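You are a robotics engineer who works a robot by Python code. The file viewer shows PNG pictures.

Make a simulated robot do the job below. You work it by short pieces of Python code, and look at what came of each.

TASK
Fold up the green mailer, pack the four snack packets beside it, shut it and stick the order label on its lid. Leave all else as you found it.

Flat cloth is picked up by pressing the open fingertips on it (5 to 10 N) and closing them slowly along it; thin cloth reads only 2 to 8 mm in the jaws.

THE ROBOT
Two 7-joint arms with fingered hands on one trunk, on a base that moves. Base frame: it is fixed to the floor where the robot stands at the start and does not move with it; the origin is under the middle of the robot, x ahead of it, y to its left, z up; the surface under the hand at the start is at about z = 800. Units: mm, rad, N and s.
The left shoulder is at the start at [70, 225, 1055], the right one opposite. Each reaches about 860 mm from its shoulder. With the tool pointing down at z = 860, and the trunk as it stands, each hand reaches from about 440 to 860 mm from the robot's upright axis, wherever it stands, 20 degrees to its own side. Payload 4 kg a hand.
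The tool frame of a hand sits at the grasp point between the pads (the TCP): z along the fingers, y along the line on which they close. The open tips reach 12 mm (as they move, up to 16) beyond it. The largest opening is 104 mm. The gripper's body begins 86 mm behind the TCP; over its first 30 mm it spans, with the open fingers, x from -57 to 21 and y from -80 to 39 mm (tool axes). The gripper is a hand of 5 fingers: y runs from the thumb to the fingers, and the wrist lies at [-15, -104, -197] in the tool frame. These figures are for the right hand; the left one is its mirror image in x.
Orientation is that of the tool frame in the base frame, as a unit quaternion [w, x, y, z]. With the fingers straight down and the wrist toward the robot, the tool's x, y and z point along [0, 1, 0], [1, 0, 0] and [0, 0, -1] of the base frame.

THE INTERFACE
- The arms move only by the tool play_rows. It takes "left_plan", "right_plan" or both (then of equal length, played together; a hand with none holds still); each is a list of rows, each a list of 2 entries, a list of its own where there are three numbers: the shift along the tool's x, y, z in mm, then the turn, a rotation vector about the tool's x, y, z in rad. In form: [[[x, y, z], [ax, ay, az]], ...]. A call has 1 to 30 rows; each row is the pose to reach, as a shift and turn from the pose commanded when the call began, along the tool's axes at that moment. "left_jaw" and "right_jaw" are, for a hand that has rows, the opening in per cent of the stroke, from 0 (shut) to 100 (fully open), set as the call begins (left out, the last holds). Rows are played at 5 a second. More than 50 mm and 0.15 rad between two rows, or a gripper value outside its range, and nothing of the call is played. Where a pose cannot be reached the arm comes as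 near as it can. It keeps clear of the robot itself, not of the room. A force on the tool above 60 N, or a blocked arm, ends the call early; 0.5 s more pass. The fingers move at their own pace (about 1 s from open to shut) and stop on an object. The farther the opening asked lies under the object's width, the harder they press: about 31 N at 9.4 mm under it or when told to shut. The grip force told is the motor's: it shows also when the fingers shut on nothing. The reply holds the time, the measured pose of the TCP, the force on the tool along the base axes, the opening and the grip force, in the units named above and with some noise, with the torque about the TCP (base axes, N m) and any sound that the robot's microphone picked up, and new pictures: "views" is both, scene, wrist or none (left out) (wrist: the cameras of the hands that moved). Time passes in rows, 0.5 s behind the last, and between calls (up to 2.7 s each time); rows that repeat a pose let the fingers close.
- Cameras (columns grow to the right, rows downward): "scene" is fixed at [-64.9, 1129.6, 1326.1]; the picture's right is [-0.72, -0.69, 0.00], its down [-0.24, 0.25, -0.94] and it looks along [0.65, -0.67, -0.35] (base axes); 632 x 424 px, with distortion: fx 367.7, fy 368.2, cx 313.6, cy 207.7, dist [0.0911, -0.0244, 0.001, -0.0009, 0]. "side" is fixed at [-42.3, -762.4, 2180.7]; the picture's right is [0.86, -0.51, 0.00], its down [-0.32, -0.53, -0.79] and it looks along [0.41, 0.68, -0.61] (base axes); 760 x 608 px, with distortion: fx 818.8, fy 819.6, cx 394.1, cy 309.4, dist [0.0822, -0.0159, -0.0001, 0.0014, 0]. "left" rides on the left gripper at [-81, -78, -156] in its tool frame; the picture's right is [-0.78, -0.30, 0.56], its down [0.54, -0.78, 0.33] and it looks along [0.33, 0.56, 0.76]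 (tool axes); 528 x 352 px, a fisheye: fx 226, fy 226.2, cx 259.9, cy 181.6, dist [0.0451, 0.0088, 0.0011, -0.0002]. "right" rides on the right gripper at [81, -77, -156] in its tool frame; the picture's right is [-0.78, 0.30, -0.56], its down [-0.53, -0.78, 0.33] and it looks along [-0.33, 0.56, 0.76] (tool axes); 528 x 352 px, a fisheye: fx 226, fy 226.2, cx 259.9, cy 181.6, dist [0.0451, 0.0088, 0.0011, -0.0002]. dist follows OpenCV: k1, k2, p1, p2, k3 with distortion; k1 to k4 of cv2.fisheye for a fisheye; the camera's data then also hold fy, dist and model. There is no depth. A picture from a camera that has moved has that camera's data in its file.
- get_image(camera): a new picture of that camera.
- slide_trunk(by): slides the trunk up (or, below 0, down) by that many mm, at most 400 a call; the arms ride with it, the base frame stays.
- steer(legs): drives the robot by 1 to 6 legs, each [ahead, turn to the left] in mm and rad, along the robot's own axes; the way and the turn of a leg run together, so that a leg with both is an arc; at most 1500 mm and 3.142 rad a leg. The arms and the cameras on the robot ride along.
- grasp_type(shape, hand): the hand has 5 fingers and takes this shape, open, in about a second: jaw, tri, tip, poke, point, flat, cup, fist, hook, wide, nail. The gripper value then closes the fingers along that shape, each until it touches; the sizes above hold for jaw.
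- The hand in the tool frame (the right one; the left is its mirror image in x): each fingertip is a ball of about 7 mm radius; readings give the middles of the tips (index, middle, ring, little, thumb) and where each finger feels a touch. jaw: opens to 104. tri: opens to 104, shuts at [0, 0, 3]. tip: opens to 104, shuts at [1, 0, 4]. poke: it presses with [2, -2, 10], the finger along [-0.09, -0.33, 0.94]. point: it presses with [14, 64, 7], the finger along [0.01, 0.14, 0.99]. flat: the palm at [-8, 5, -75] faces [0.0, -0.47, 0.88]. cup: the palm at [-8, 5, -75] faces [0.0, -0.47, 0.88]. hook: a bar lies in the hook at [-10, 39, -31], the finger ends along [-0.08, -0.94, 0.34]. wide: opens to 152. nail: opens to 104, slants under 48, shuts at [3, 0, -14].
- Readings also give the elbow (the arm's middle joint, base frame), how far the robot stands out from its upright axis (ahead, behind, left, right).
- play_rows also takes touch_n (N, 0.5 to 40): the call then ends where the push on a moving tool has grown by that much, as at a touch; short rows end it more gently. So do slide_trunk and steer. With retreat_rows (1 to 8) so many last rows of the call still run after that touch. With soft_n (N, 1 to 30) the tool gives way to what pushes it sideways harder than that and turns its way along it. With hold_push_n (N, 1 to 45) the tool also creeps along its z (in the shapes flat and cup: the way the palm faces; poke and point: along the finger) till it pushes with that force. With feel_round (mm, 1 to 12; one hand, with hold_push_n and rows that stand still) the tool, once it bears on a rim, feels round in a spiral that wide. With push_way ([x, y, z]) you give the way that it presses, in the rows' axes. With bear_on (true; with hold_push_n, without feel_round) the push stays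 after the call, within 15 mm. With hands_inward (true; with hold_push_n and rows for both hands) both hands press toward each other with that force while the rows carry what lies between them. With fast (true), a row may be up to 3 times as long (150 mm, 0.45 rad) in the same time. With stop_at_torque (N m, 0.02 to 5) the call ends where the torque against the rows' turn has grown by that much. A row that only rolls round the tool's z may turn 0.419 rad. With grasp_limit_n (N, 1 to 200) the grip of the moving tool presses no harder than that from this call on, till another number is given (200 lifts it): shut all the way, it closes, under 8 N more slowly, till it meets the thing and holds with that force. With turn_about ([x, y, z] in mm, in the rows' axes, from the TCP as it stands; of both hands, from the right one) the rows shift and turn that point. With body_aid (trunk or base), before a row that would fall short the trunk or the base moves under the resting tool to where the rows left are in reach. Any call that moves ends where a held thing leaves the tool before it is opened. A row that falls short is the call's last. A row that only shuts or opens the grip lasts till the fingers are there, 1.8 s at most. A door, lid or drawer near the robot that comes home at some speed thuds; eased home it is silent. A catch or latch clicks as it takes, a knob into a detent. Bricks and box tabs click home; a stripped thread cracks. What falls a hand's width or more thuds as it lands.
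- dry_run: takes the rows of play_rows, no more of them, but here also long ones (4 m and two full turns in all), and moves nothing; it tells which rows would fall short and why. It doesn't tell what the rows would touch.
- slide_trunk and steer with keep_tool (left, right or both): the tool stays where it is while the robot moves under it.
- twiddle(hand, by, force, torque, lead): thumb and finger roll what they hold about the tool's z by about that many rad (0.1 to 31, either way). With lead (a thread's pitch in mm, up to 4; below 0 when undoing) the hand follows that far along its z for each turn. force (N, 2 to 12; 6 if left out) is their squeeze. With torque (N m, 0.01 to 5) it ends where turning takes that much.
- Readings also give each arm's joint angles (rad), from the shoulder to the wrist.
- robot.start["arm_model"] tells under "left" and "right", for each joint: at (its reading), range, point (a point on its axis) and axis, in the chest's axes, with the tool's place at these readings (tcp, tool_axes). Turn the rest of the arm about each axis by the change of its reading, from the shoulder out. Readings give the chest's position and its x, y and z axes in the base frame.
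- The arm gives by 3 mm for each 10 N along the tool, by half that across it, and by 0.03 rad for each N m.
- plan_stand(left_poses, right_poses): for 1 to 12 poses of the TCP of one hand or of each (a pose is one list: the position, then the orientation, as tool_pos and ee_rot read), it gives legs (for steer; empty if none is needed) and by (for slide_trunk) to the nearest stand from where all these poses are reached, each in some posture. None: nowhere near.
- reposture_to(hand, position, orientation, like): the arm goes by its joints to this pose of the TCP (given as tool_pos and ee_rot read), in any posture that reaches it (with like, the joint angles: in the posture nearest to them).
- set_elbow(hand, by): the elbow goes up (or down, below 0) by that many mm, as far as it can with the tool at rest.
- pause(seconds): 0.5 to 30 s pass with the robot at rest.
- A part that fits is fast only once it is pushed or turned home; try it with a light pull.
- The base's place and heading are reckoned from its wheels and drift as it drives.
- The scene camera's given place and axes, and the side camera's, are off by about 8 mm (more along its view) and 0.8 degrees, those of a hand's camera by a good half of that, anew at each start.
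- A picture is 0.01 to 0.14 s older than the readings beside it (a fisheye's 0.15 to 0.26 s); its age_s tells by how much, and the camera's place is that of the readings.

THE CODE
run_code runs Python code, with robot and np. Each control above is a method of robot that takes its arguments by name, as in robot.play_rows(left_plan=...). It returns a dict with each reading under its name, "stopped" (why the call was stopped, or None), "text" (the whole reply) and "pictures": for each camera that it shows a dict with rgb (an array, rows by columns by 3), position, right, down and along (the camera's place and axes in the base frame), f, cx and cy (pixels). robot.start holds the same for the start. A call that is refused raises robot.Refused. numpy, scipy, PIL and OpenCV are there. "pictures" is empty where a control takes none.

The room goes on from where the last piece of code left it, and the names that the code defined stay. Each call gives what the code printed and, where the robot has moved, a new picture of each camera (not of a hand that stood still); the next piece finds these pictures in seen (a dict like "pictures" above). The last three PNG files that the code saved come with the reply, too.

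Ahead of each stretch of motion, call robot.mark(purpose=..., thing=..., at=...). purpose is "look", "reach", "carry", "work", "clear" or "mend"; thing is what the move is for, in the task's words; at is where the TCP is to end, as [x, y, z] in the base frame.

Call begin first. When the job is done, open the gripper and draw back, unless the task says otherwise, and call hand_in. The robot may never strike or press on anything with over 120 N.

Request:
begin()

```text
The code runs in /workdir/runs/start0.
clock: 0.0
left_tool_pos: [387.1, 476.6, 1057.8]
left_ee_rot: [0.001, 0.707, 0.707, 0.001]
left_contact_force: [0.1, 0.1, 0.4]
left_moment: [-0.01, -0.02, -0.02]
left_width: 103.7
left_gripper_force: 0.0
left_shape: jaw
left_fingertips: [[-5.7, 57.5, 2.8], [11.0, 58.7, 4.5], [28.1, 60.5, 0.3], [43.6, 56.7, -19.0], [-0.2, -59.3, 2.0]]
left_joint angles: [0.105, 1.422, 0.745, 1.937, 1.522, -1.801, 0.271]
left_elbow: [86.8, 554.3, 1018.7]
right_tool_pos: [593.8, 18.8, 1022.5]
right_ee_rot: [0.0, 0.707, 0.708, 0.0]
right_contact_force: [-1.0, 0.4, 1.0]
right_moment: [-0.02, -0.03, 0.0]
right_width: 103.7
right_gripper_force: 0.0
right_shape: jaw
right_fingertips: [[6.0, 57.9, 3.2], [-11.0, 58.9, 4.0], [-28.1, 59.3, 0.1], [-43.3, 57.3, -19.4], [-0.2, -59.1, 1.5]]
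right_joint angles: [1.749, 0.206, -1.3, 1.456, -2.046, 1.67, -1.979]
right_elbow: [391.9, -271.6, 1119.6]
trunk travel left (down, up): [-550.0, 390.0]
robot x, y, heading: [-3.3, -0.9, 0.002]
stands out: [670.0, 270.0, 617.0, 344.0]
chest position: [-0.3, -0.3, 1055.5]
chest axes: [[1.0, 0.0, -0.0002], [0.0, 1.0, -0.0002], [0.0002, 0.0002, 1.0]]
at 0 s; pictures: scene, right, left, side
```

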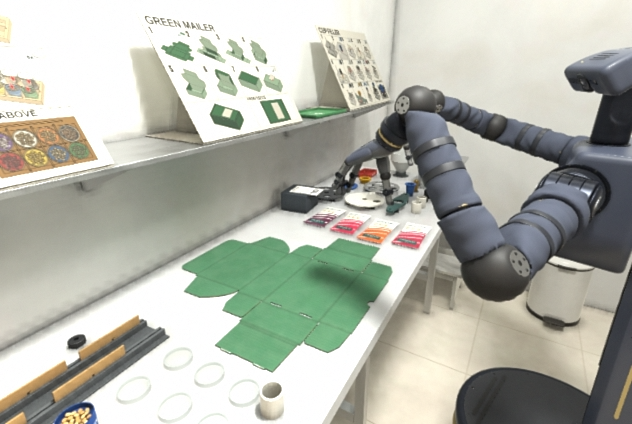

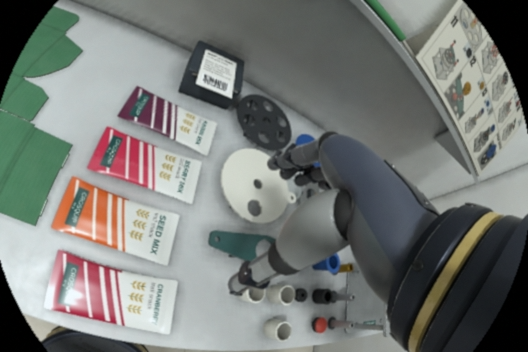

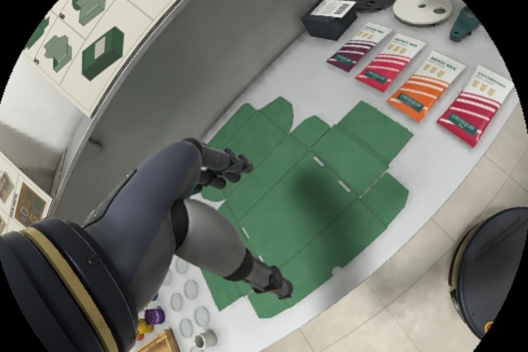

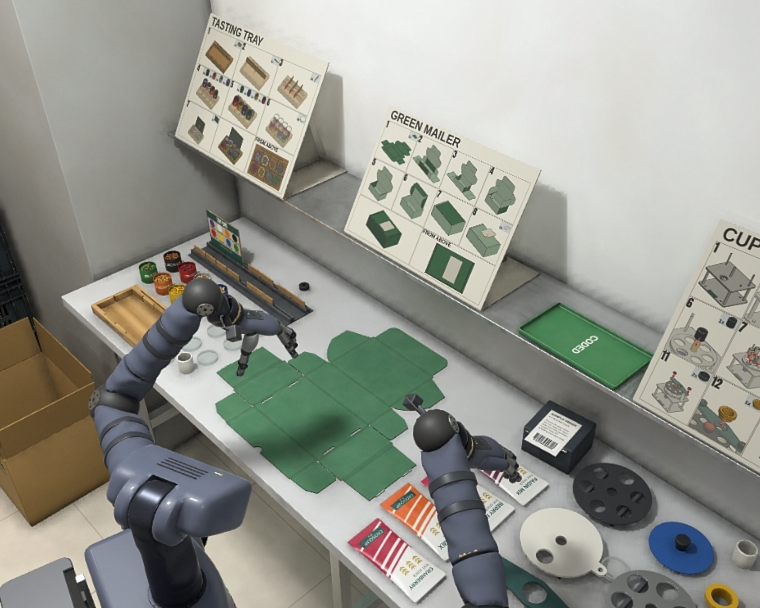

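```python
import numpy as np, cv2, json
from PIL import Image
print(robot.start.keys())
P=robot.start['pictures']
for k,v in P.items():
    print(k,{a:(b if a!='rgb' else b.shape) for a,b in v.items()})
def crop(img,x0,y0,x1,y1,s,name):
    im=Image.fromarray(img[y0:y1,x0:x1]).resize((int((x1-x0)*s),int((y1-y0)*s)),Image.LANCZOS)
    im.save(name)
crop(P['side']['rgb'],335,100,550,320,5,'a.png')
crop(P['scene']['rgb'],135,5,315,150,6,'b.png')
crop(P['side']['rgb'],200,310,470,520,4.5,'c.png')
print(robot.start['arm_model'])
```

```text
dict_keys(['stopped', 'text', 'clock', 'left_tool_pos', 'left_ee_rot', 'left_contact_force', 'left_moment', 'left_width', 'left_gripper_force', 'left_shape', 'left_fingertips', 'left_joint angles', 'left_elbow', 'right_tool_pos', 'right_ee_rot', 'right_contact_force', 'right_moment', 'right_width', 'right_gripper_force', 'right_shape', 'right_fingertips', 'right_joint angles', 'right_elbow', 'trunk travel left (down, up)', 'robot x, y, heading', 'stands out', 'chest position', 'chest axes', 'pictures', 'arm_model'])
scene {'position': array([ -64.9, 1129.6, 1326.1]), 'right': array([-0.7191, -0.6949,  0.    ]), 'down': array([-0.2406,  0.249 , -0.9381]), 'along': array([ 0.6519, -0.6746, -0.3463]), 'f': 367.7, 'cx': 313.6, 'cy': 207.7, 'fy': 368.2, 'dist': array([ 0.0911, -0.0244,  0.001 , -0.0009,  0.    ]), 'model': 'radial', 'age_s': 0.135, 'rgb': (424, 632, 3)}
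right {'position': array([ 516.7,   99.1, 1176.1]), 'right': array([ 0.2973, -0.7759,  0.5563]), 'down': array([-0.7765, -0.5356, -0.332 ]), 'along': array([ 0.5555, -0.3333, -0.7617]), 'f': 226.0, 'cx': 259.9, 'cy': 181.6, 'fy': 226.2, 'dist': array([ 0.0451,  0.0088,  0.0011, -0.0002]), 'model': 'fisheye', 'age_s': 0.228, 'rgb': (352, 528, 3)}
left {'position': array([ 310.8,  394.9, 1213.8]), 'right': array([-0.2985, -0.7752, -0.5568]), 'down': array([-0.7758,  0.5369, -0.3315]), 'along': array([ 0.5559,  0.333 , -0.7616]), 'f': 226.0, 'cx': 259.9, 'cy': 181.6, 'fy': 226.2, 'dist': array([ 0.0451,  0.0088,  0.0011, -0.0002]), 'model': 'fisheye', 'age_s': 0.172, 'rgb': (352, 528, 3)}
side {'position': array([ -42.3, -762.4, 2180.7]), 'right': array([ 0.8577, -0.5142,  0.    ]), 'down': array([-0.3153, -0.526 , -0.7899]), 'along': array([ 0.4061,  0.6774, -0.6133]), 'f': 818.8, 'cx': 394.1, 'cy': 309.4, 'fy': 819.6, 'dist': array([ 0.0822, -0.0159, -0.0001,  0.0014,  0.    ]), 'model': 'radial', 'age_s': 0.121, 'rgb': (608, 760, 3)}
{'left': {'at': [0.10542, 1.42244, 0.74456, 1.93644, 1.5221, -1.80135, 0.27018], 'range': [[-1.15192, 2.96706], [-0.40143, 2.56563], [-2.56563, 2.56563], [0.03491, 2.51327], [-2.86234, 2.86234], [-2.00713, 2.00713], [-3.00197, 3.00197]], 'point': [[69.8, 154.8, 0.1], [69.8, 224.8, 0.1], [71.4, 322.7, -14.4], [88.2, 553.2, -33.4], [153.9, 546.5, 43.3], [282.7, 491.7, 200.8], [315.9, 491.6, 156.9]], 'axis': [[0.0, -1.0, -0.0002], [0.9944, 0.0, 0.1054], [-0.0156, -0.9891, 0.1467], [0.7505, -0.1085, -0.6519], [-0.6114, 0.2603, -0.7473], [-0.2139, -0.9636, -0.1606], [-0.602, 0.0006, 0.7985]], 'slides': [False, False, False, False, False, False, False], 'tcp': [387.2, 476.6, 3.6], 'tool_axes': [[0.0008, 1.0, -0.0001], [1.0, -0.0008, 0.0002], [0.0002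, -0.0001, -1.0]]}, 'right': {'at': [1.74934, 0.20647, -1.29992, 1.45648, -2.0457, 1.66958, -1.97851], 'range': [[-1.15192, 2.96706], [-0.40143, 2.56563], [-2.56563, 2.56563], [0.03491, 2.51327], [-2.86234, 2.86234], [-2.00713, 2.00713], [-3.00197, 3.00197]], 'point': [[69.8, -155.2, 0.0], [69.8, -225.2, 0.0], [165.2, -245.5, 17.3], [390.6, -274.0, 63.4], [434.8, -189.6, 97.6], [488.7, 2.9, 164.3], [521.8, 2.9, 120.4]], 'axis': [[0.0, -1.0, -0.0002], [0.1778, 0.0002, -0.9841], [0.9632, -0.205, 0.174], [-0.2253, -0.262, 0.9384], [0.2558, 0.9135, 0.3165], [-0.733, 0.3967, -0.5525], [0.6019, 0.0001, -0.7985]], 'slides': [False, False, False, False, False, False, False], 'tcp': [593.2, 17.9, -32.9], 'tool_axes': [[0.0, 1.0, 0.0002], [1.0, 0.0, 0.0001], [0.0001, 0.0002, -1.0]]}}
at 0 s; pictures: a.png, b.png, c.png
```

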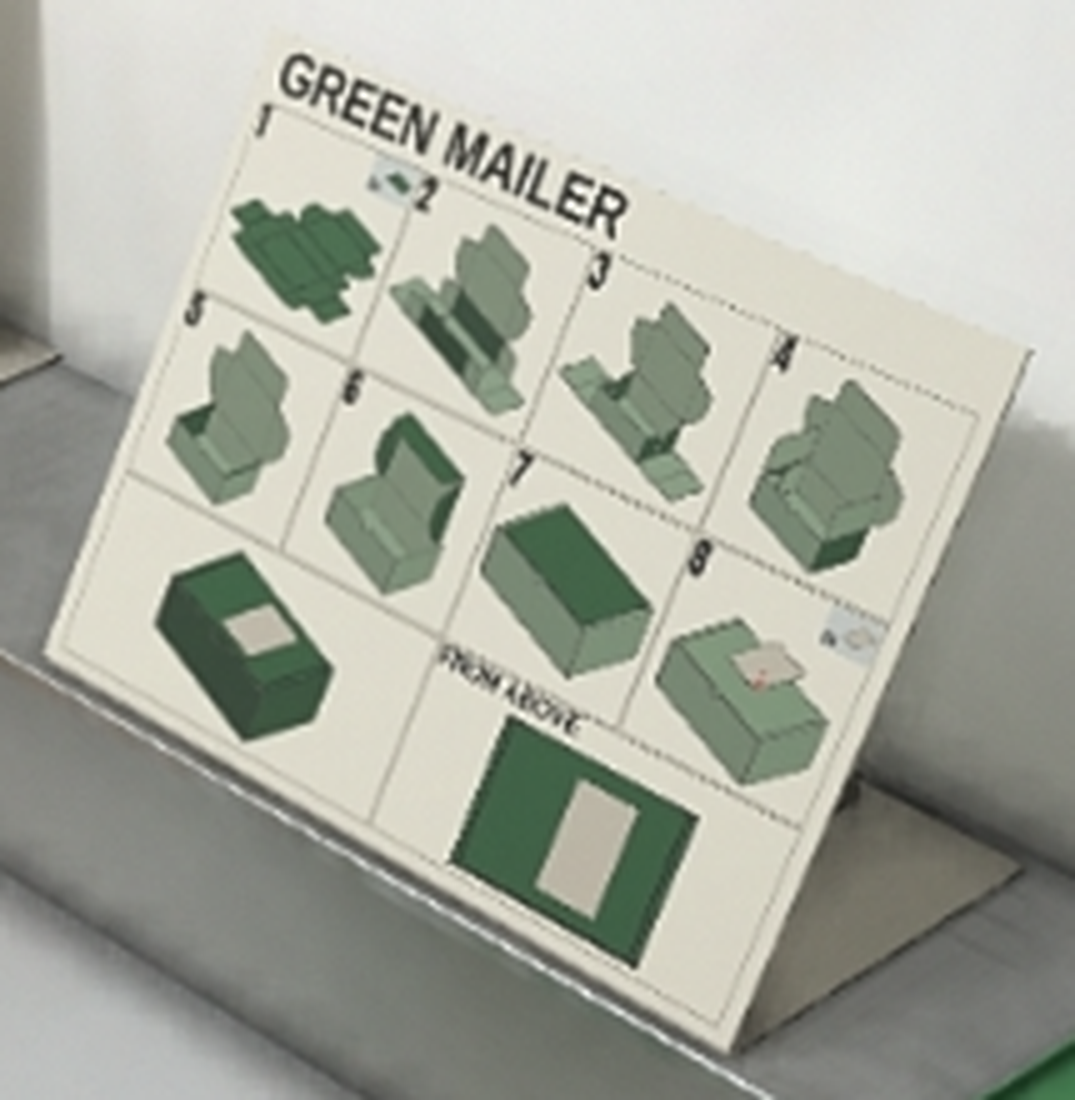

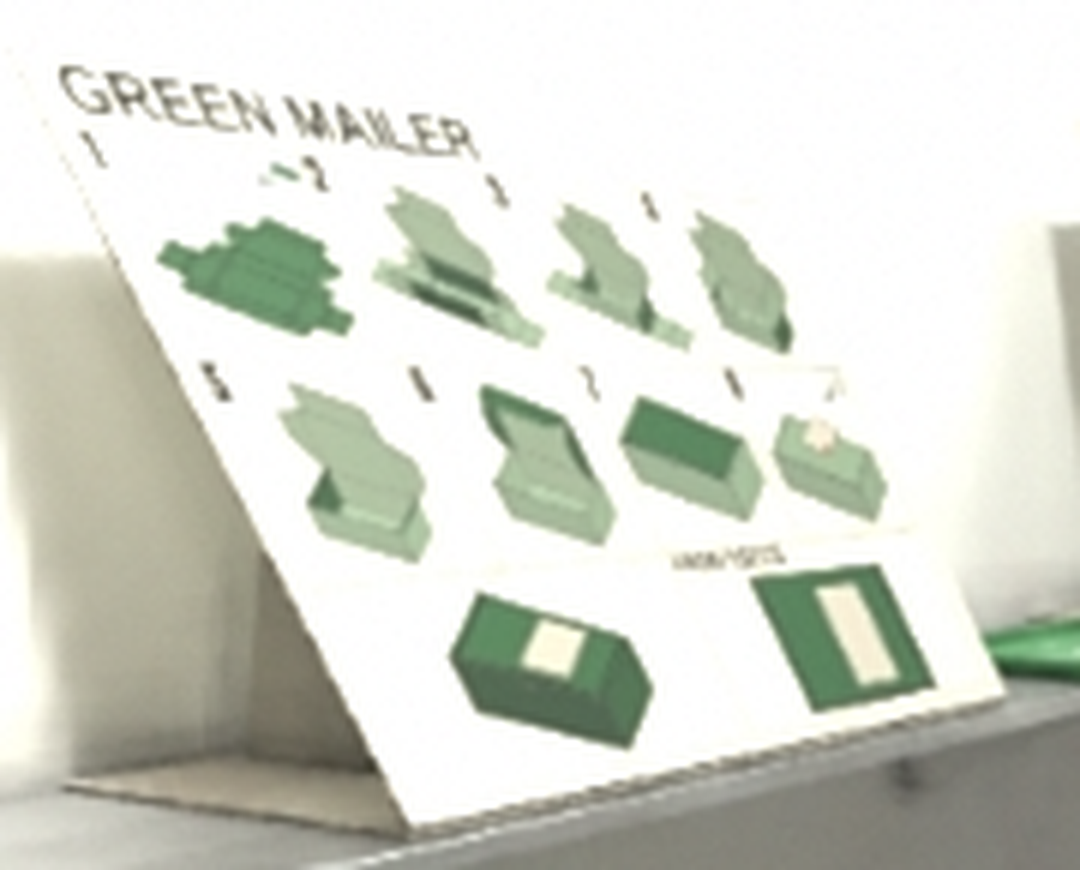

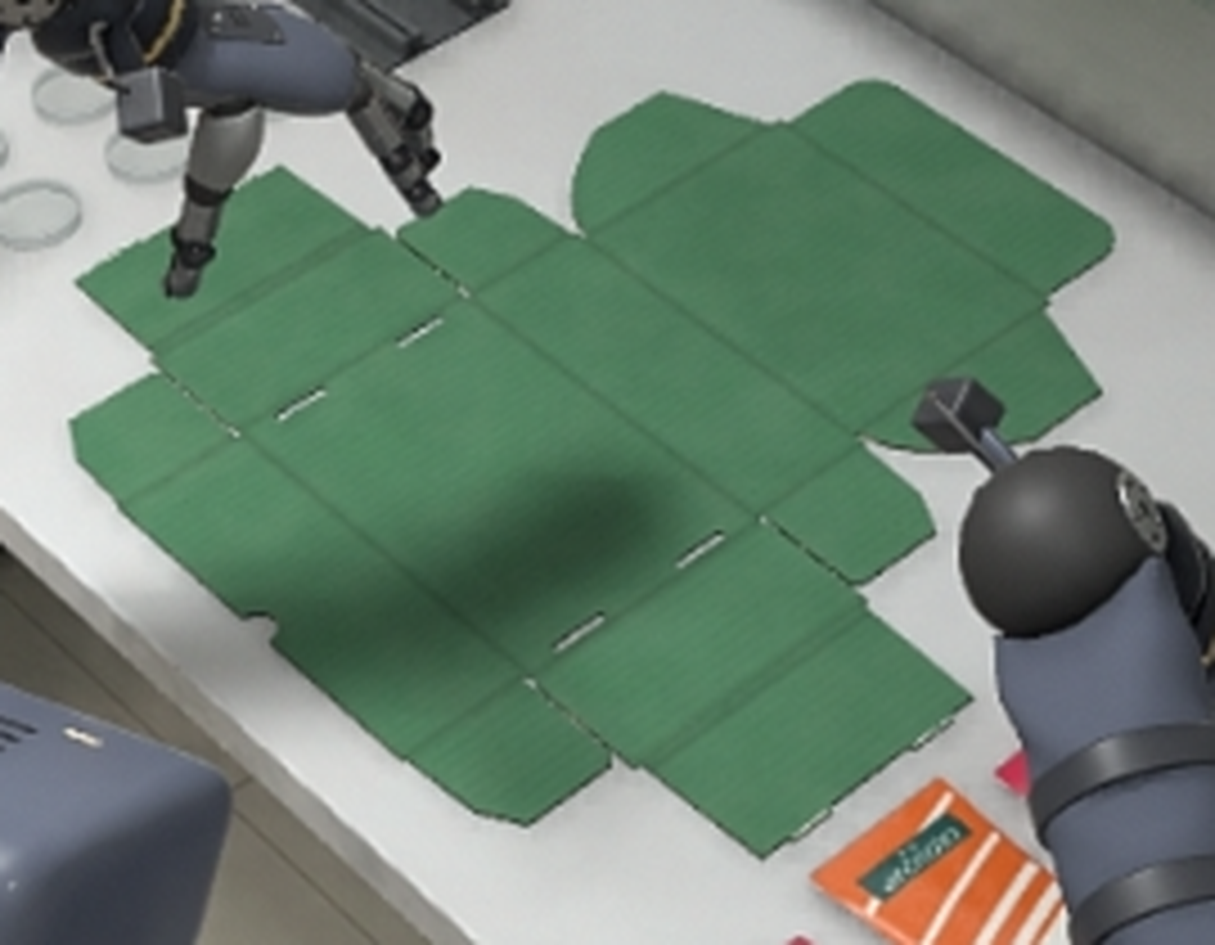

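```python
from scipy.spatial.transform import Rotation as Rot
def project(cam,X):
    X=np.asarray(X,float); sh=X.shape[:-1]
    d=X.reshape(-1,3)-cam['position']
    x=d@cam['right'];y=d@cam['down'];z=d@cam['along']
    k=cam['dist']
    if cam['model']=='fisheye':
        r=np.hypot(x,y)+1e-12; th=np.arctan2(r,z)
        td=th*(1+k[0]*th**2+k[1]*th**4+k[2]*th**6+k[3]*th**8)
        u=x/r*td; v=y/r*td
    else:
        a=x/z;b=y/z;r2=a*a+b*b
        f=1+k[0]*r2+k[1]*r2**2+k[4]*r2**3
        u=a*f+2*k[2]*a*b+k[3]*(r2+2*a*a); v=b*f+k[2]*(r2+2*b*b)+2*k[3]*a*b
    return np.stack([cam['f']*u+cam['cx'],cam['fy']*v+cam['cy']],-1).reshape(sh+(2,))
def ray(cam,uv):
    uv=np.asarray(uv,float).reshape(-1,2)
    u=(uv[:,0]-cam['cx'])/cam['f']; v=(uv[:,1]-cam['cy'])/cam['fy']
    k=cam['dist']
    if cam['model']=='fisheye':
        td=np.hypot(u,v)+1e-12; th=td.copy()
        for i in range(30):
            th=td/(1+k[0]*th**2+k[1]*th**4+k[2]*th**6+k[3]*th**8)
        x=u/td*np.sin(th);y=v/td*np.sin(th);z=np.cos(th)
    else:
        a=u.copy();b=v.copy()
        for i in range(30):
            r2=a*a+b*b;f=1+k[0]*r2+k[1]*r2**2+k[4]*r2**3
            a=(u-2*k[2]*a*b-k[3]*(r2+2*a*a))/f; b=(v-k[2]*(r2+2*b*b)-2*k[3]*a*b)/f
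        x=a;y=b;z=np.ones_like(a)
    d=x[:,None]*cam['right']+y[:,None]*cam['down']+z[:,None]*cam['along']
    return d/np.linalg.norm(d,axis=1)[:,None]
def onz(cam,uv,z):
    d=ray(cam,uv); t=(z-cam['position'][2])/d[:,2]
    return cam['position']+t[:,None]*d
def topview(cam,z,x0,x1,y0,y1,s,name=None,grid=50,img=None):
    # picture up = +x, picture left=+y
    xs=np.arange(x1,x0,-1/s); ys=np.arange(y1,y0,-1/s)
    X=np.stack(np.broadcast_arrays(xs[:,None],ys[None,:],z),-1)
    uv=project(cam,X).astype(np.float32)
    im=cv2.remap(cam['rgb'] if img is None else img,uv[...,0],uv[...,1],cv2.INTER_CUBIC)
    im=np.ascontiguousarray(im)
    if grid:
        for x in range(int(np.ceil(x0/grid)*grid),int(x1),grid):
            r=int((x1-x)*s); cv2.line(im,(0,r),(12,r),(255,0,0),1); cv2.putText(im,str(x),(14,r+4),0,0.4,(255,0,0),1)
            for y in range(int(np.ceil(y0/grid)*grid),int(y1),grid):
                c=int((y1-y)*s); cv2.drawMarker(im,(c,r),(255,0,0),cv2.MARKER_CROSS,5,1)
        for y in range(int(np.ceil(y0/grid)*grid),int(y1),grid):
            c=int((y1-y)*s); cv2.putText(im,str(y),(c-12,12),0,0.4,(255,0,0),1)
    if name: Image.fromarray(im).save(name)
    return im
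def avgimg(cam,n=6):
    L=[robot.get_image(camera=cam) for i in range(n)]
    L=[l['pictures'][cam] if 'pictures' in l else l for l in L]
    c=dict(L[-1]); c['rgb']=np.clip(np.mean([l['rgb'].astype(float) for l in L],0)+.5,0,255).astype(np.uint8)
    return c
S0={k:avgimg(k) for k in ['side','scene','left','right']}
topview(S0['side'],800,250,900,-100,900,1.3,'a.png')
topview(S0['scene'],800,250,900,-100,900,1.3,'b.png')
topview(S0['left'],800,250,900,-100,900,1.3,'c.png');
```

```text
at 0 s; pictures: a.png, b.png, c.png
```

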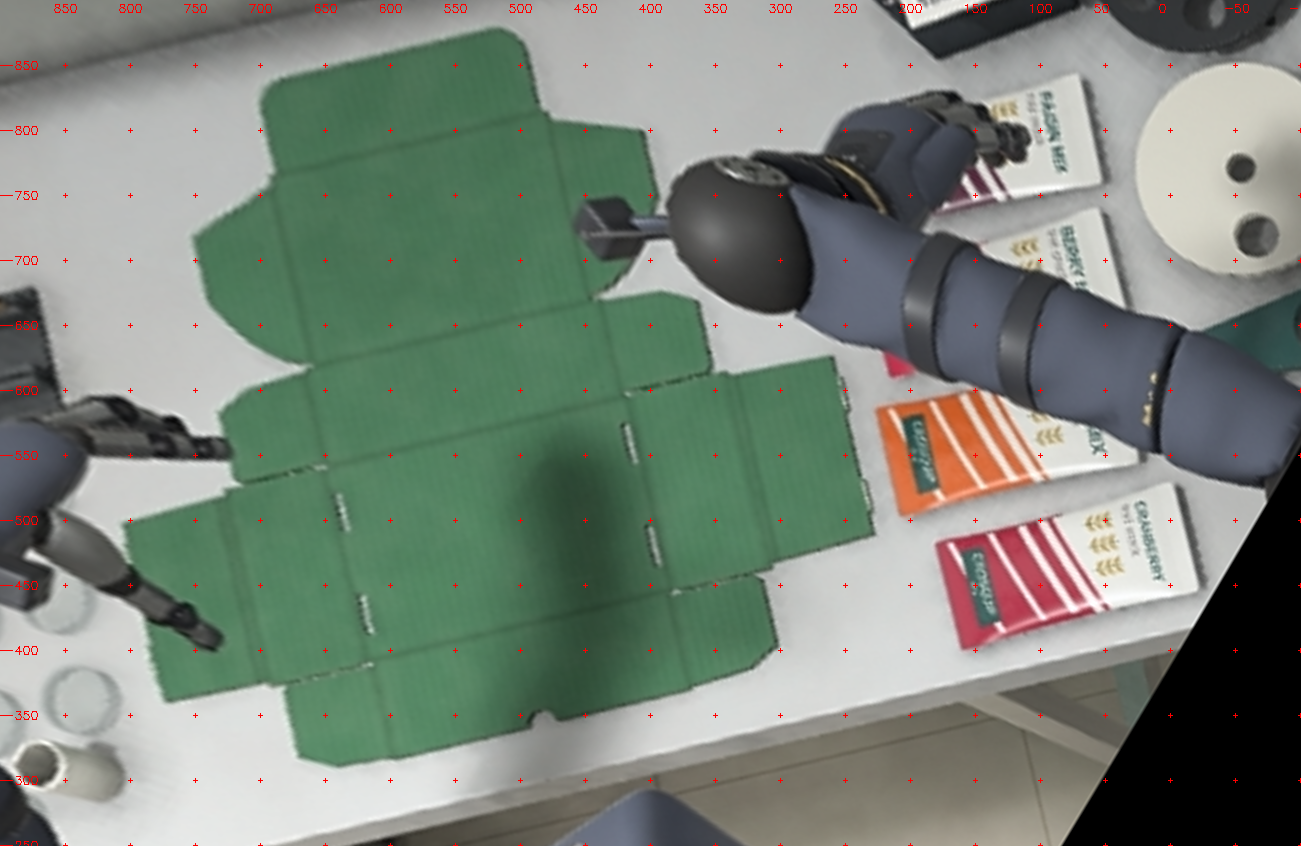

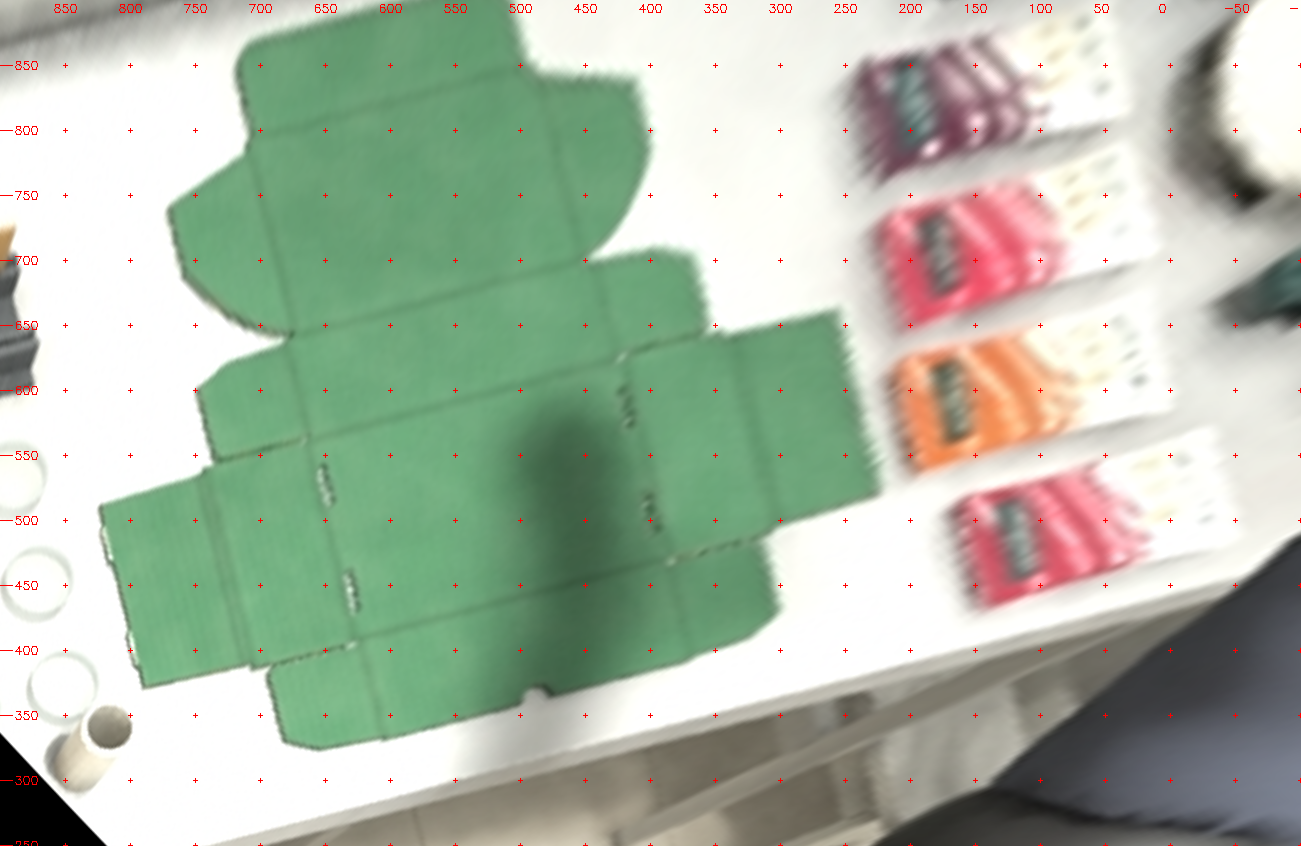

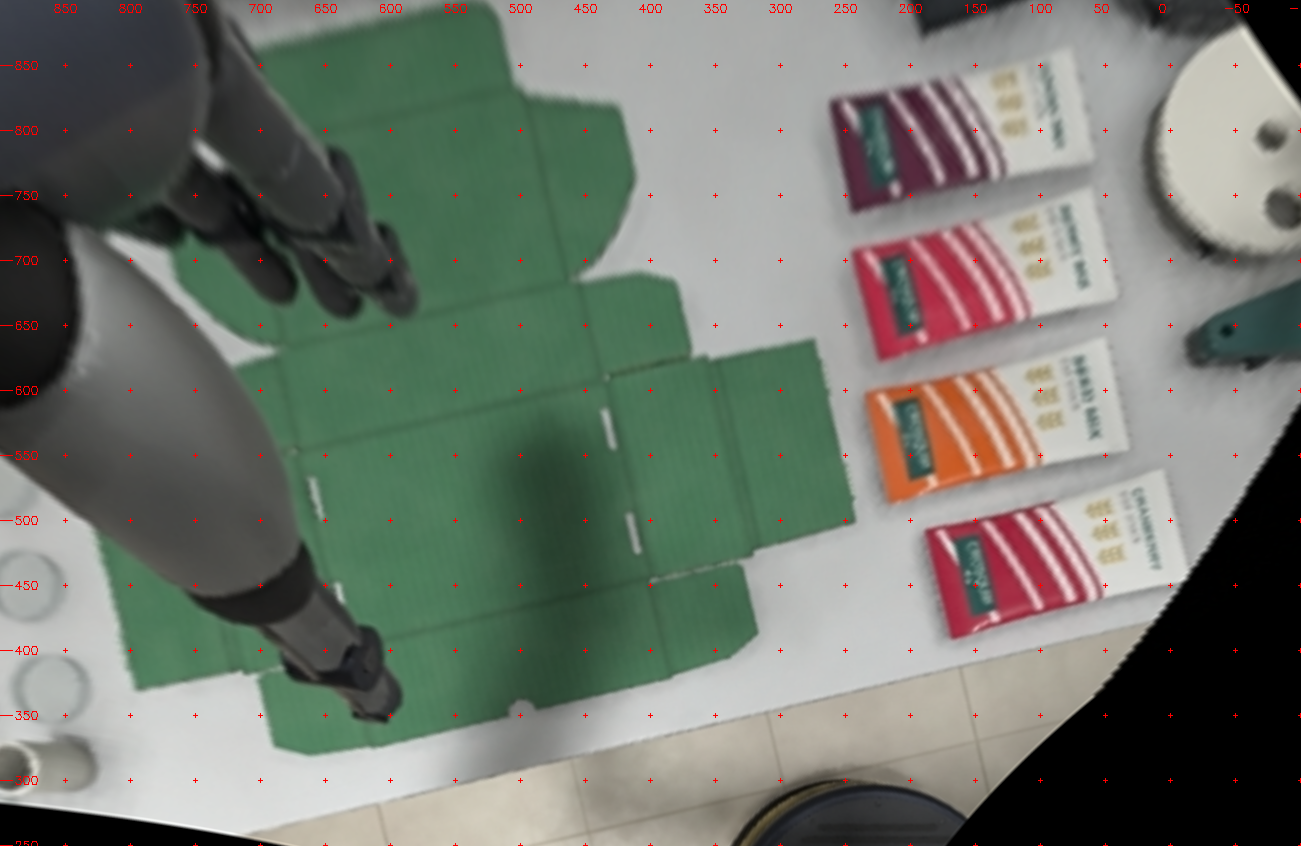

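```python
def zoom(cam,x0,y0,x1,y1,s,name=None,pts=None,step=10,lines=None,gain=None):
    img=cam['rgb'] if isinstance(cam,dict) else cam
    if gain: img=np.clip((img/255.)**gain*255,0,255).astype(np.uint8)
    M=np.array([[s,0,-x0*s],[0,s,-y0*s]],float)
    im=cv2.warpAffine(img,M,(int((x1-x0)*s),int((y1-y0)*s)),flags=cv2.INTER_CUBIC)
    if step:
        for x in range(int(np.ceil(x0/step)*step),int(x1),step):
            c=int((x-x0)*s); cv2.line(im,(c,0),(c,6),(255,0,0),1)
            if (x//step)%2==0: cv2.putText(im,str(x),(c-10,17),0,0.38,(255,0,0),1)
        for y in range(int(np.ceil(y0/step)*step),int(y1),step):
            r=int((y-y0)*s); cv2.line(im,(0,r),(6,r),(255,0,0),1)
            if (y//step)%2==0: cv2.putText(im,str(y),(8,r+4),0,0.38,(255,0,0),1)
    if pts is not None:
        for p in np.asarray(pts).reshape(-1,2):
            cv2.circle(im,(int(round((p[0]-x0)*s)),int(round((p[1]-y0)*s))),3,(255,0,255),1)
    if lines is not None:
        for l in lines:
            q=np.round((np.asarray(l)-[x0,y0])*s*16).astype(np.int32)
            cv2.polylines(im,[q],False,(255,255,0),1,cv2.LINE_AA,4)
    if name: Image.fromarray(im).save(name)
    return im
def qR(q): return Rot.from_quat([q[1],q[2],q[3],q[0]]).as_matrix()
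def tips_world(r,h):
    return np.array(r[h+'_tool_pos'])+np.array(r[h+'_fingertips'])@qR(r[h+'_ee_rot']).T
TL=tips_world(robot.start,'left');TR=tips_world(robot.start,'right')
zoom(S0['right'],150,20,400,330,3.5,'a.png',project(S0['right'],TR))
zoom(S0['side'],440,380,620,520,6,'b.png',project(S0['side'],TR))
zoom(S0['side'],180,270,320,390,7,'c.png',project(S0['side'],TL));
print([m for m in dir(robot) if not m.startswith('_')])
```

```text
['Refused', 'start']
at 0 s; pictures: a.png, b.png, c.png
```

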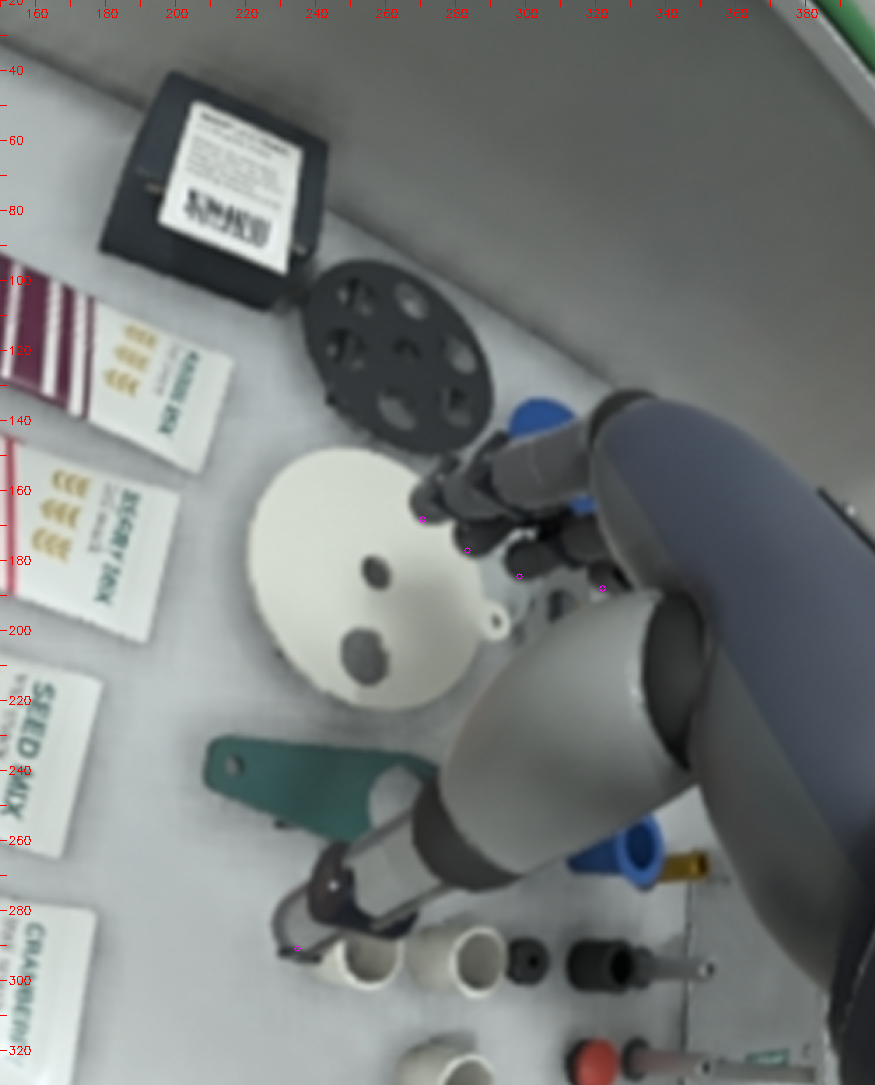

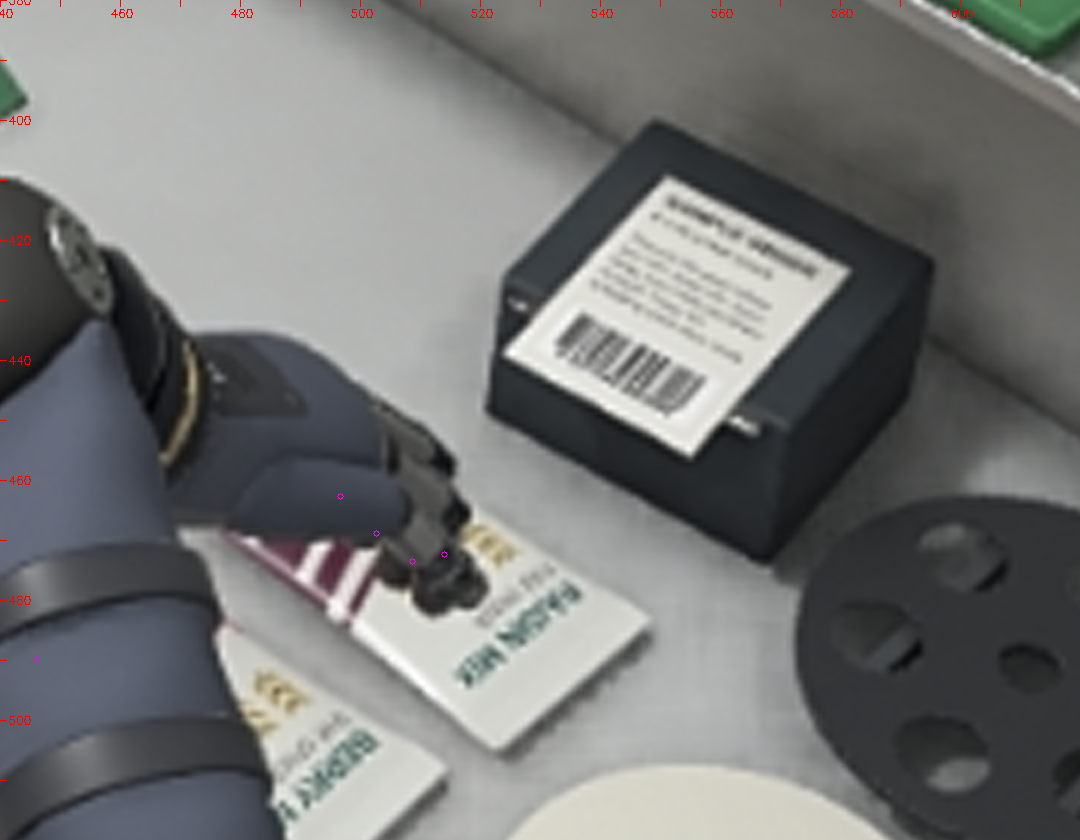

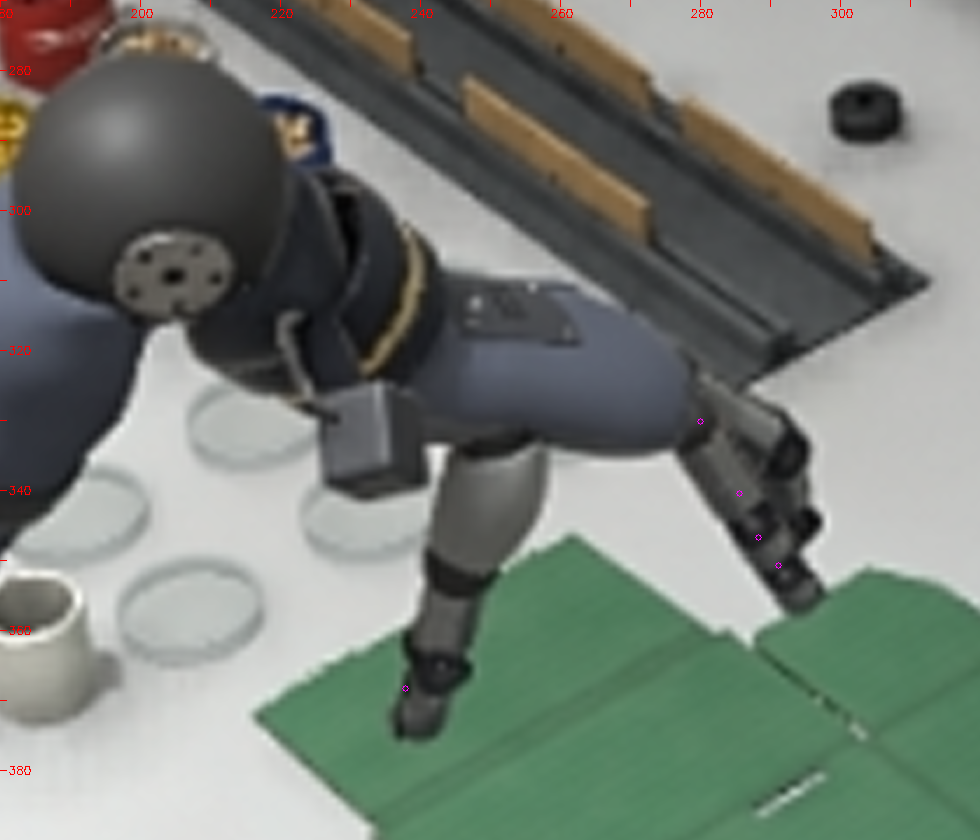

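```python
from scipy.optimize import least_squares
def rect2px(cam,c,r):
    return project(cam,[900-r/1.3,900-c/1.3,800])
obs={}
def add(cam,name,uv): obs.setdefault(name,[]).append((cam,np.array(uv,float)))
for cam,d in {'side':dict(LIf=(124,523),LIn=(164,701),RIf=(833,356),RIn=(875,535),sLF=(342,512),sLN=(366,614),sRF=(629,442),sRN=(654,545),notch=(543,711),fL=(194,237),fR=(644,131)),
 'scene':dict(LIf=(100,507),LIn=(144,688),RIf=(838,309),RIn=(881,492),sLF=(326,485),sLN=(352,592),sRF=(626,404),sRN=(652,512),notch=(537,686),fL=(168,207),fR=(634,78)),
 'left':dict(LIn=(136,690),RIf=(814,339),RIn=(855,522),sLF=(316,498),sRF=(608,429),sRN=(633,533),notch=(521,699),fR=(618,105))}.items():
    for n,(c,r) in d.items(): add(cam,n,rect2px(S0[cam],c,r))
topview(S0['right'],800,250,1050,-100,600,1.3,'a.png')
zoom(S0['left'],140,110,330,330,5,'b.png',project(S0['left'],TL))
zoom(S0['scene'],270,130,440,260,6,'c.png',project(S0['scene'],np.vstack([TL,TR])));
```

```text
at 0 s; pictures: a.png, b.png, c.png
```

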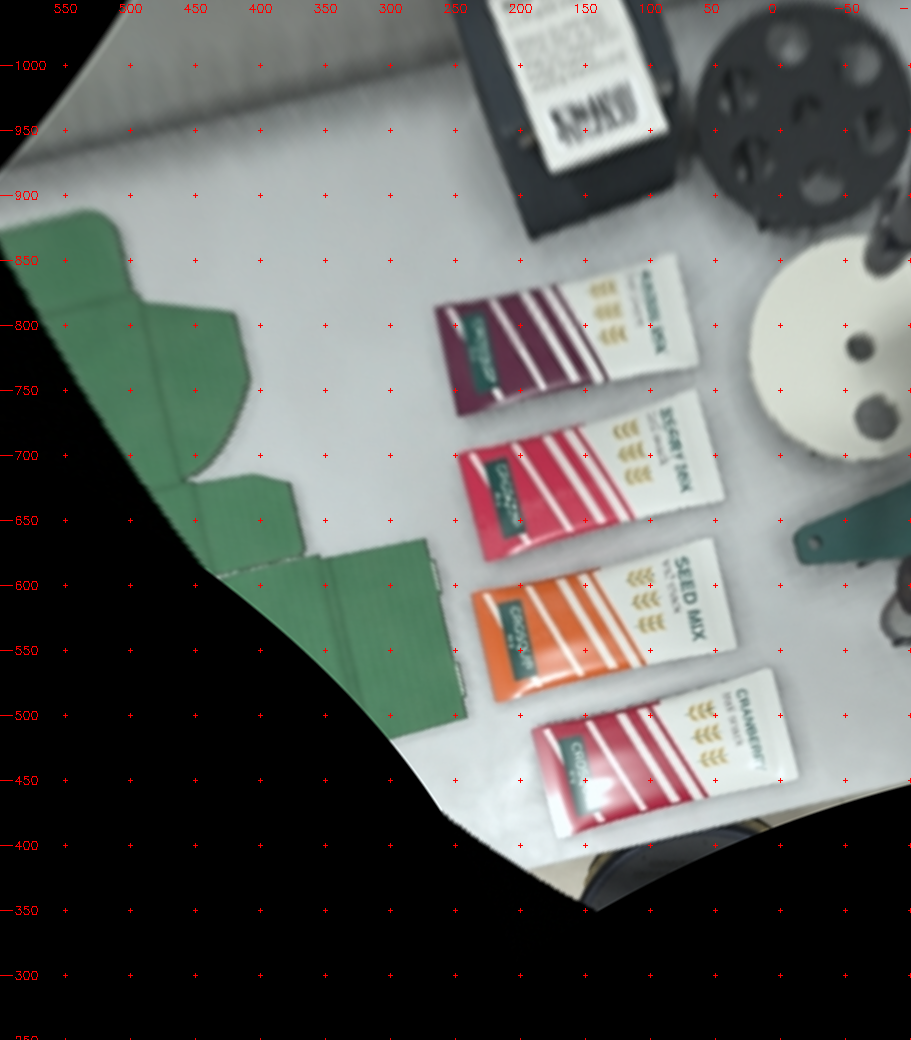

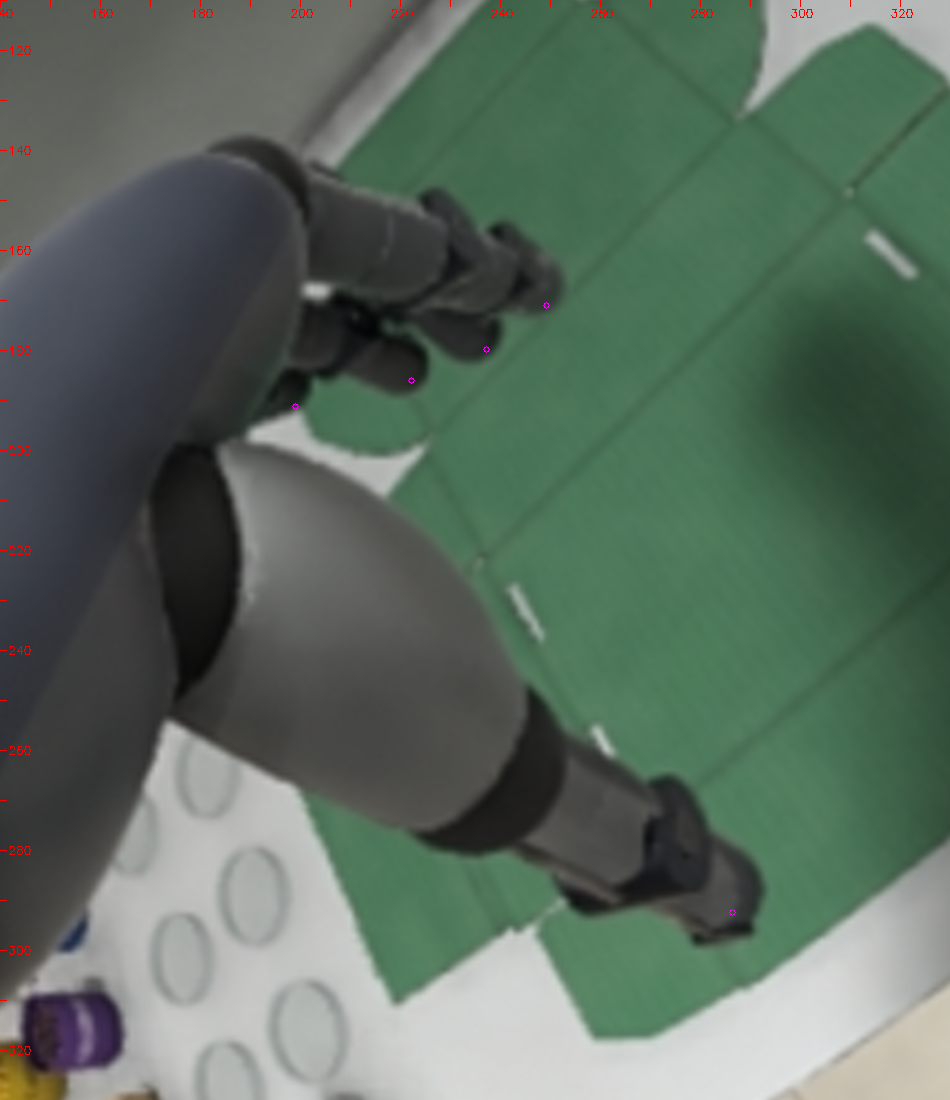

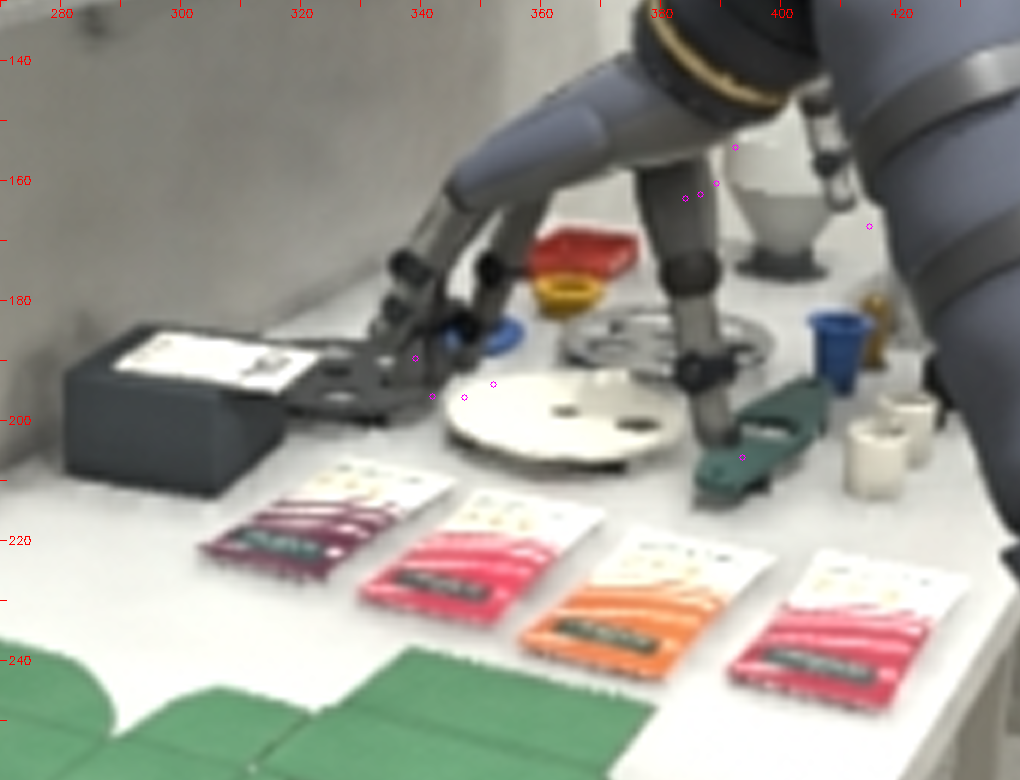

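```python
def r2(c,r): return project(S0['right'],[1050-r/1.3,600-c/1.3,800])
for n,(c,r) in dict(RIf=(427,539),RIn=(467,717),fR=(236,313),P4a=(434,306),P4b=(676,254),P4c=(699,365),P4d=(458,417),P3a=(457,452),P3b=(696,388),P3c=(725,498),P3d=(485,562),P2a=(471,593),P2b=(712,538),P2c=(736,648),P2d=(496,703),P1a=(530,728),P1b=(771,668),P1c=(798,778),P1d=(557,839)).items(): add('right',n,r2(c,r))
for n,(c,r) in dict(P4a=(829,100),P4b=(1072,48),P4c=(1095,160),P4d=(852,214),P3a=(851,248),P3b=(1089,186),P3c=(1117,298),P3d=(879,362),P2a=(865,391),P2b=(1105,338),P2c=(1130,449),P2d=(889,505),P1a=(923,529),P1b=(1165,469),P1d=(950,640)).items(): add('left',n,rect2px(S0['left'],c,r))
for n,(c,r) in dict(P4b=(1081,73),P4c=(1103,183),P3b=(1101,207),P2a=(877,408),P2d=(899,517),P2c=(1139,462),P1a=(935,541),P1b=(1173,482),P1c=(1198,590),P1d=(961,650)).items(): add('side',n,rect2px(S0['side'],c,r))
for n,uv in dict(P4a=(303,221.2),P4d=(324,226),P3a=(329.5,229.3),P3d=(352.5,234),P2a=(356.3,238),P2d=(381,243.3),P1a=(391,242.7),P1d=(418,248.3),P4c=(346,210),P3c=(371,215),P2c=(399.5,222.8),P1c=(431.5,226),La=(288.5,191),Lb=(296.5,185.5),Lc=(323.5,188.3),Ld=(316.3,195)).items(): add('scene',n,uv)
for n,uv in dict(La=(551,409),Lb=(582,424.5),Lc=(555,456),Ld=(523.5,439)).items(): add('side',n,uv)
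for n,uv in dict(La=(205.5,49),Lb=(236,62.5),Lc=(231.5,97.7),Ld=(195.5,83)).items(): add('right',n,uv)
known=[('side',TL[0],(294.3,355.3)),('side',TL[4],(239.5,373.3)),('side',TR[2],(511.5,479.5)),('scene',TL[4],(389,202.3)),('scene',TR[4],(410.3,163.3)),
 ('right',TR[0],(272,163.5)),('right',TR[1],(284.5,173.5)),('right',TR[2],(299,179.5)),('right',TR[4],(234.5,286)),
 ('left',TL[0],(247,167)),('left',TL[1],(235,177)),('left',TL[2],(220,183)),('left',TL[4],(286,289))]
def adj(cam,p):
    c=dict(cam); R=Rot.from_rotvec(p[3:6]).as_matrix()
    c['position']=cam['position']+p[:3]
    for k in ('right','down','along'): c[k]=R@cam[k]
    return c
cams=['side','scene','left','right']; names=list(obs)
flat=[n for n in names if n[0] not in 'P' and n not in('La','Lb','Lc','Ld')]
X0=np.array([onz(S0[obs[n][-1][0]],obs[n][-1][1],800 if n not in('La','Lb','Lc','Ld') else 870)[0] for n in names])
def res(p):
    C={c:adj(S0[c],p[6*i:6*i+6]) for i,c in enumerate(cams)}
    zt=p[24]; X=p[25:].reshape(-1,3); r=[]
    for i,c in enumerate(cams):
        s=1 if i<2 else .6
        r+=list(p[6*i:6*i+3]/(7*s))+list(p[6*i+3:6*i+6]/(0.011*s))
    for n,x in zip(names,X):
        for c,uv in obs[n]: r+=list((project(C[c],x)-uv)/0.5)
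        if n in flat: r.append((x[2]-zt)/0.3)
    for c,x,uv in known: r+=list((project(C[c],x)-uv)/1.5)
    return np.array(r)
sol=least_squares(res,np.r_[np.zeros(24),800,X0.ravel()],loss='soft_l1')
p=sol.x; np.set_printoptions(precision=3,suppress=True,linewidth=160)
print(p[:24].reshape(4,6),p[24],np.sqrt(np.mean(sol.fun**2)))
PT=dict(zip(names,p[25:].reshape(-1,3)))
for n in names: print(n,PT[n].round(1))
C0={c:adj(S0[c],p[6*i:6*i+6]) for i,c in enumerate(cams)}
CP={c:p[6*i:6*i+6].copy() for i,c in enumerate(cams)}
```

```text
[[-1.7    1.386  1.907  0.004 -0.003  0.003]
 [ 4.364  1.922  1.048  0.01   0.007 -0.016]
 [-1.309  0.06  -0.055 -0.003  0.011  0.002]
 [-4.622 -2.448  0.122  0.007  0.     0.005]] 799.69363876006 0.4546260820318648
LIf [499.9 824.7 799.7]
LIn [362.2 793.  799.7]
RIf [630.7 273.8 799.7]
RIn [492.7 241.7 799.7]
sLF [509.7 655.  799.7]
sLN [430.1 635.8 799.7]
sRF [563.4 431.7 799.7]
sRN [483.7 412.2 799.7]
notch [355.8 498.  799.7]
fL [722.7 771.4 799.7]
fR [805.8 423.2 799.7]
P4a [804.7 265.4 806. ]
P4b [848.2  81.5 802.1]
P4c [763.3  63.9 802.5]
P4d [720.6 247.  805.9]
P3a [695.1 248.2 804.3]
P3b [745.8  66.1 801.2]
P3c [661.6  43.9 802.1]
P3d [611.1 226.4 804.1]
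P2a [588.1 237.1 803.8]
P2b [630.9  53.5 802.1]
P2c [546.8  34.6 803.1]
P2d [503.7 218.1 803.8]
P1a [485.2 191.7 803.4]
P1b [531.6   8.1 803.3]
P1c [448.2 -12.3 804.6]
P1d [401.  170.7 804.2]
La [943.8 203.2 874.4]
Lb [971.8 131.8 874.3]
Lc [860.9  90.3 874.9]
Ld [834.4 162.6 874.2]
at 0 s; pictures: none, as the robot has not moved
```

```python
ctr=np.mean([PT[n] for n in('sLF','sLN','sRF','sRN')],0)
du=(PT['LIf']+PT['LIn']-PT['RIf']-PT['RIn']); ang=np.arctan2(-du[0],du[1]); print(ctr,np.degrees(ang))
def Rz(a): return Rot.from_rotvec([0,0,a]).as_matrix()
def inframe(cam,o,a):
    c=dict(cam); R=Rz(-a)
    c['position']=R@(cam['position']-np.array([o[0],o[1],0]))
    for k in('right','down','along'): c[k]=R@cam[k]
    return c
B0={c:inframe(C0[c],ctr,ang) for c in cams}
topview(B0['side'],800,-230,470,-330,330,1.8,'a.png')
topview(B0['left'],800,-230,470,-330,330,1.8,'b.png')
def tri(L):
    A=np.zeros((3,3));b=np.zeros(3)
    for cam,uv in L:
        d=ray(cam,uv)[0];M=np.eye(3)-np.outer(d,d);A+=M;b+=M@cam['position']
    X=np.linalg.solve(A,b); return X,[np.round(project(c,X)-uv,1) for c,uv in L]
# card corners
print(tri([(B0['side'],(344,231)),(B0['scene'],(203,143.5))]))
print(tri([(B0['side'],(481,310)),(B0['scene'],(302.5,121))]))
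src=np.float32([[389,106],[541,170],[481,310],[344,231]]); dst=np.float32([[0,0],[1000,0],[1000,900],[0,900]])
Image.fromarray(cv2.warpPerspective(S0['side']['rgb'],cv2.getPerspectiveTransform(src,dst),(1000,900),flags=cv2.INTER_CUBIC)).save('c.png')
```

```text
[496.726 533.659 799.715] 13.334370842091738
(array([ 224.034,  112.794, 1163.395]), [array([-0. ,  0.1]), array([-0., -0.])])
(array([ 221.919, -310.502, 1164.778]), [array([-0.2,  0.8]), array([-0.3, -0.4])])
at 0 s; pictures: a.png, b.png, c.png
```

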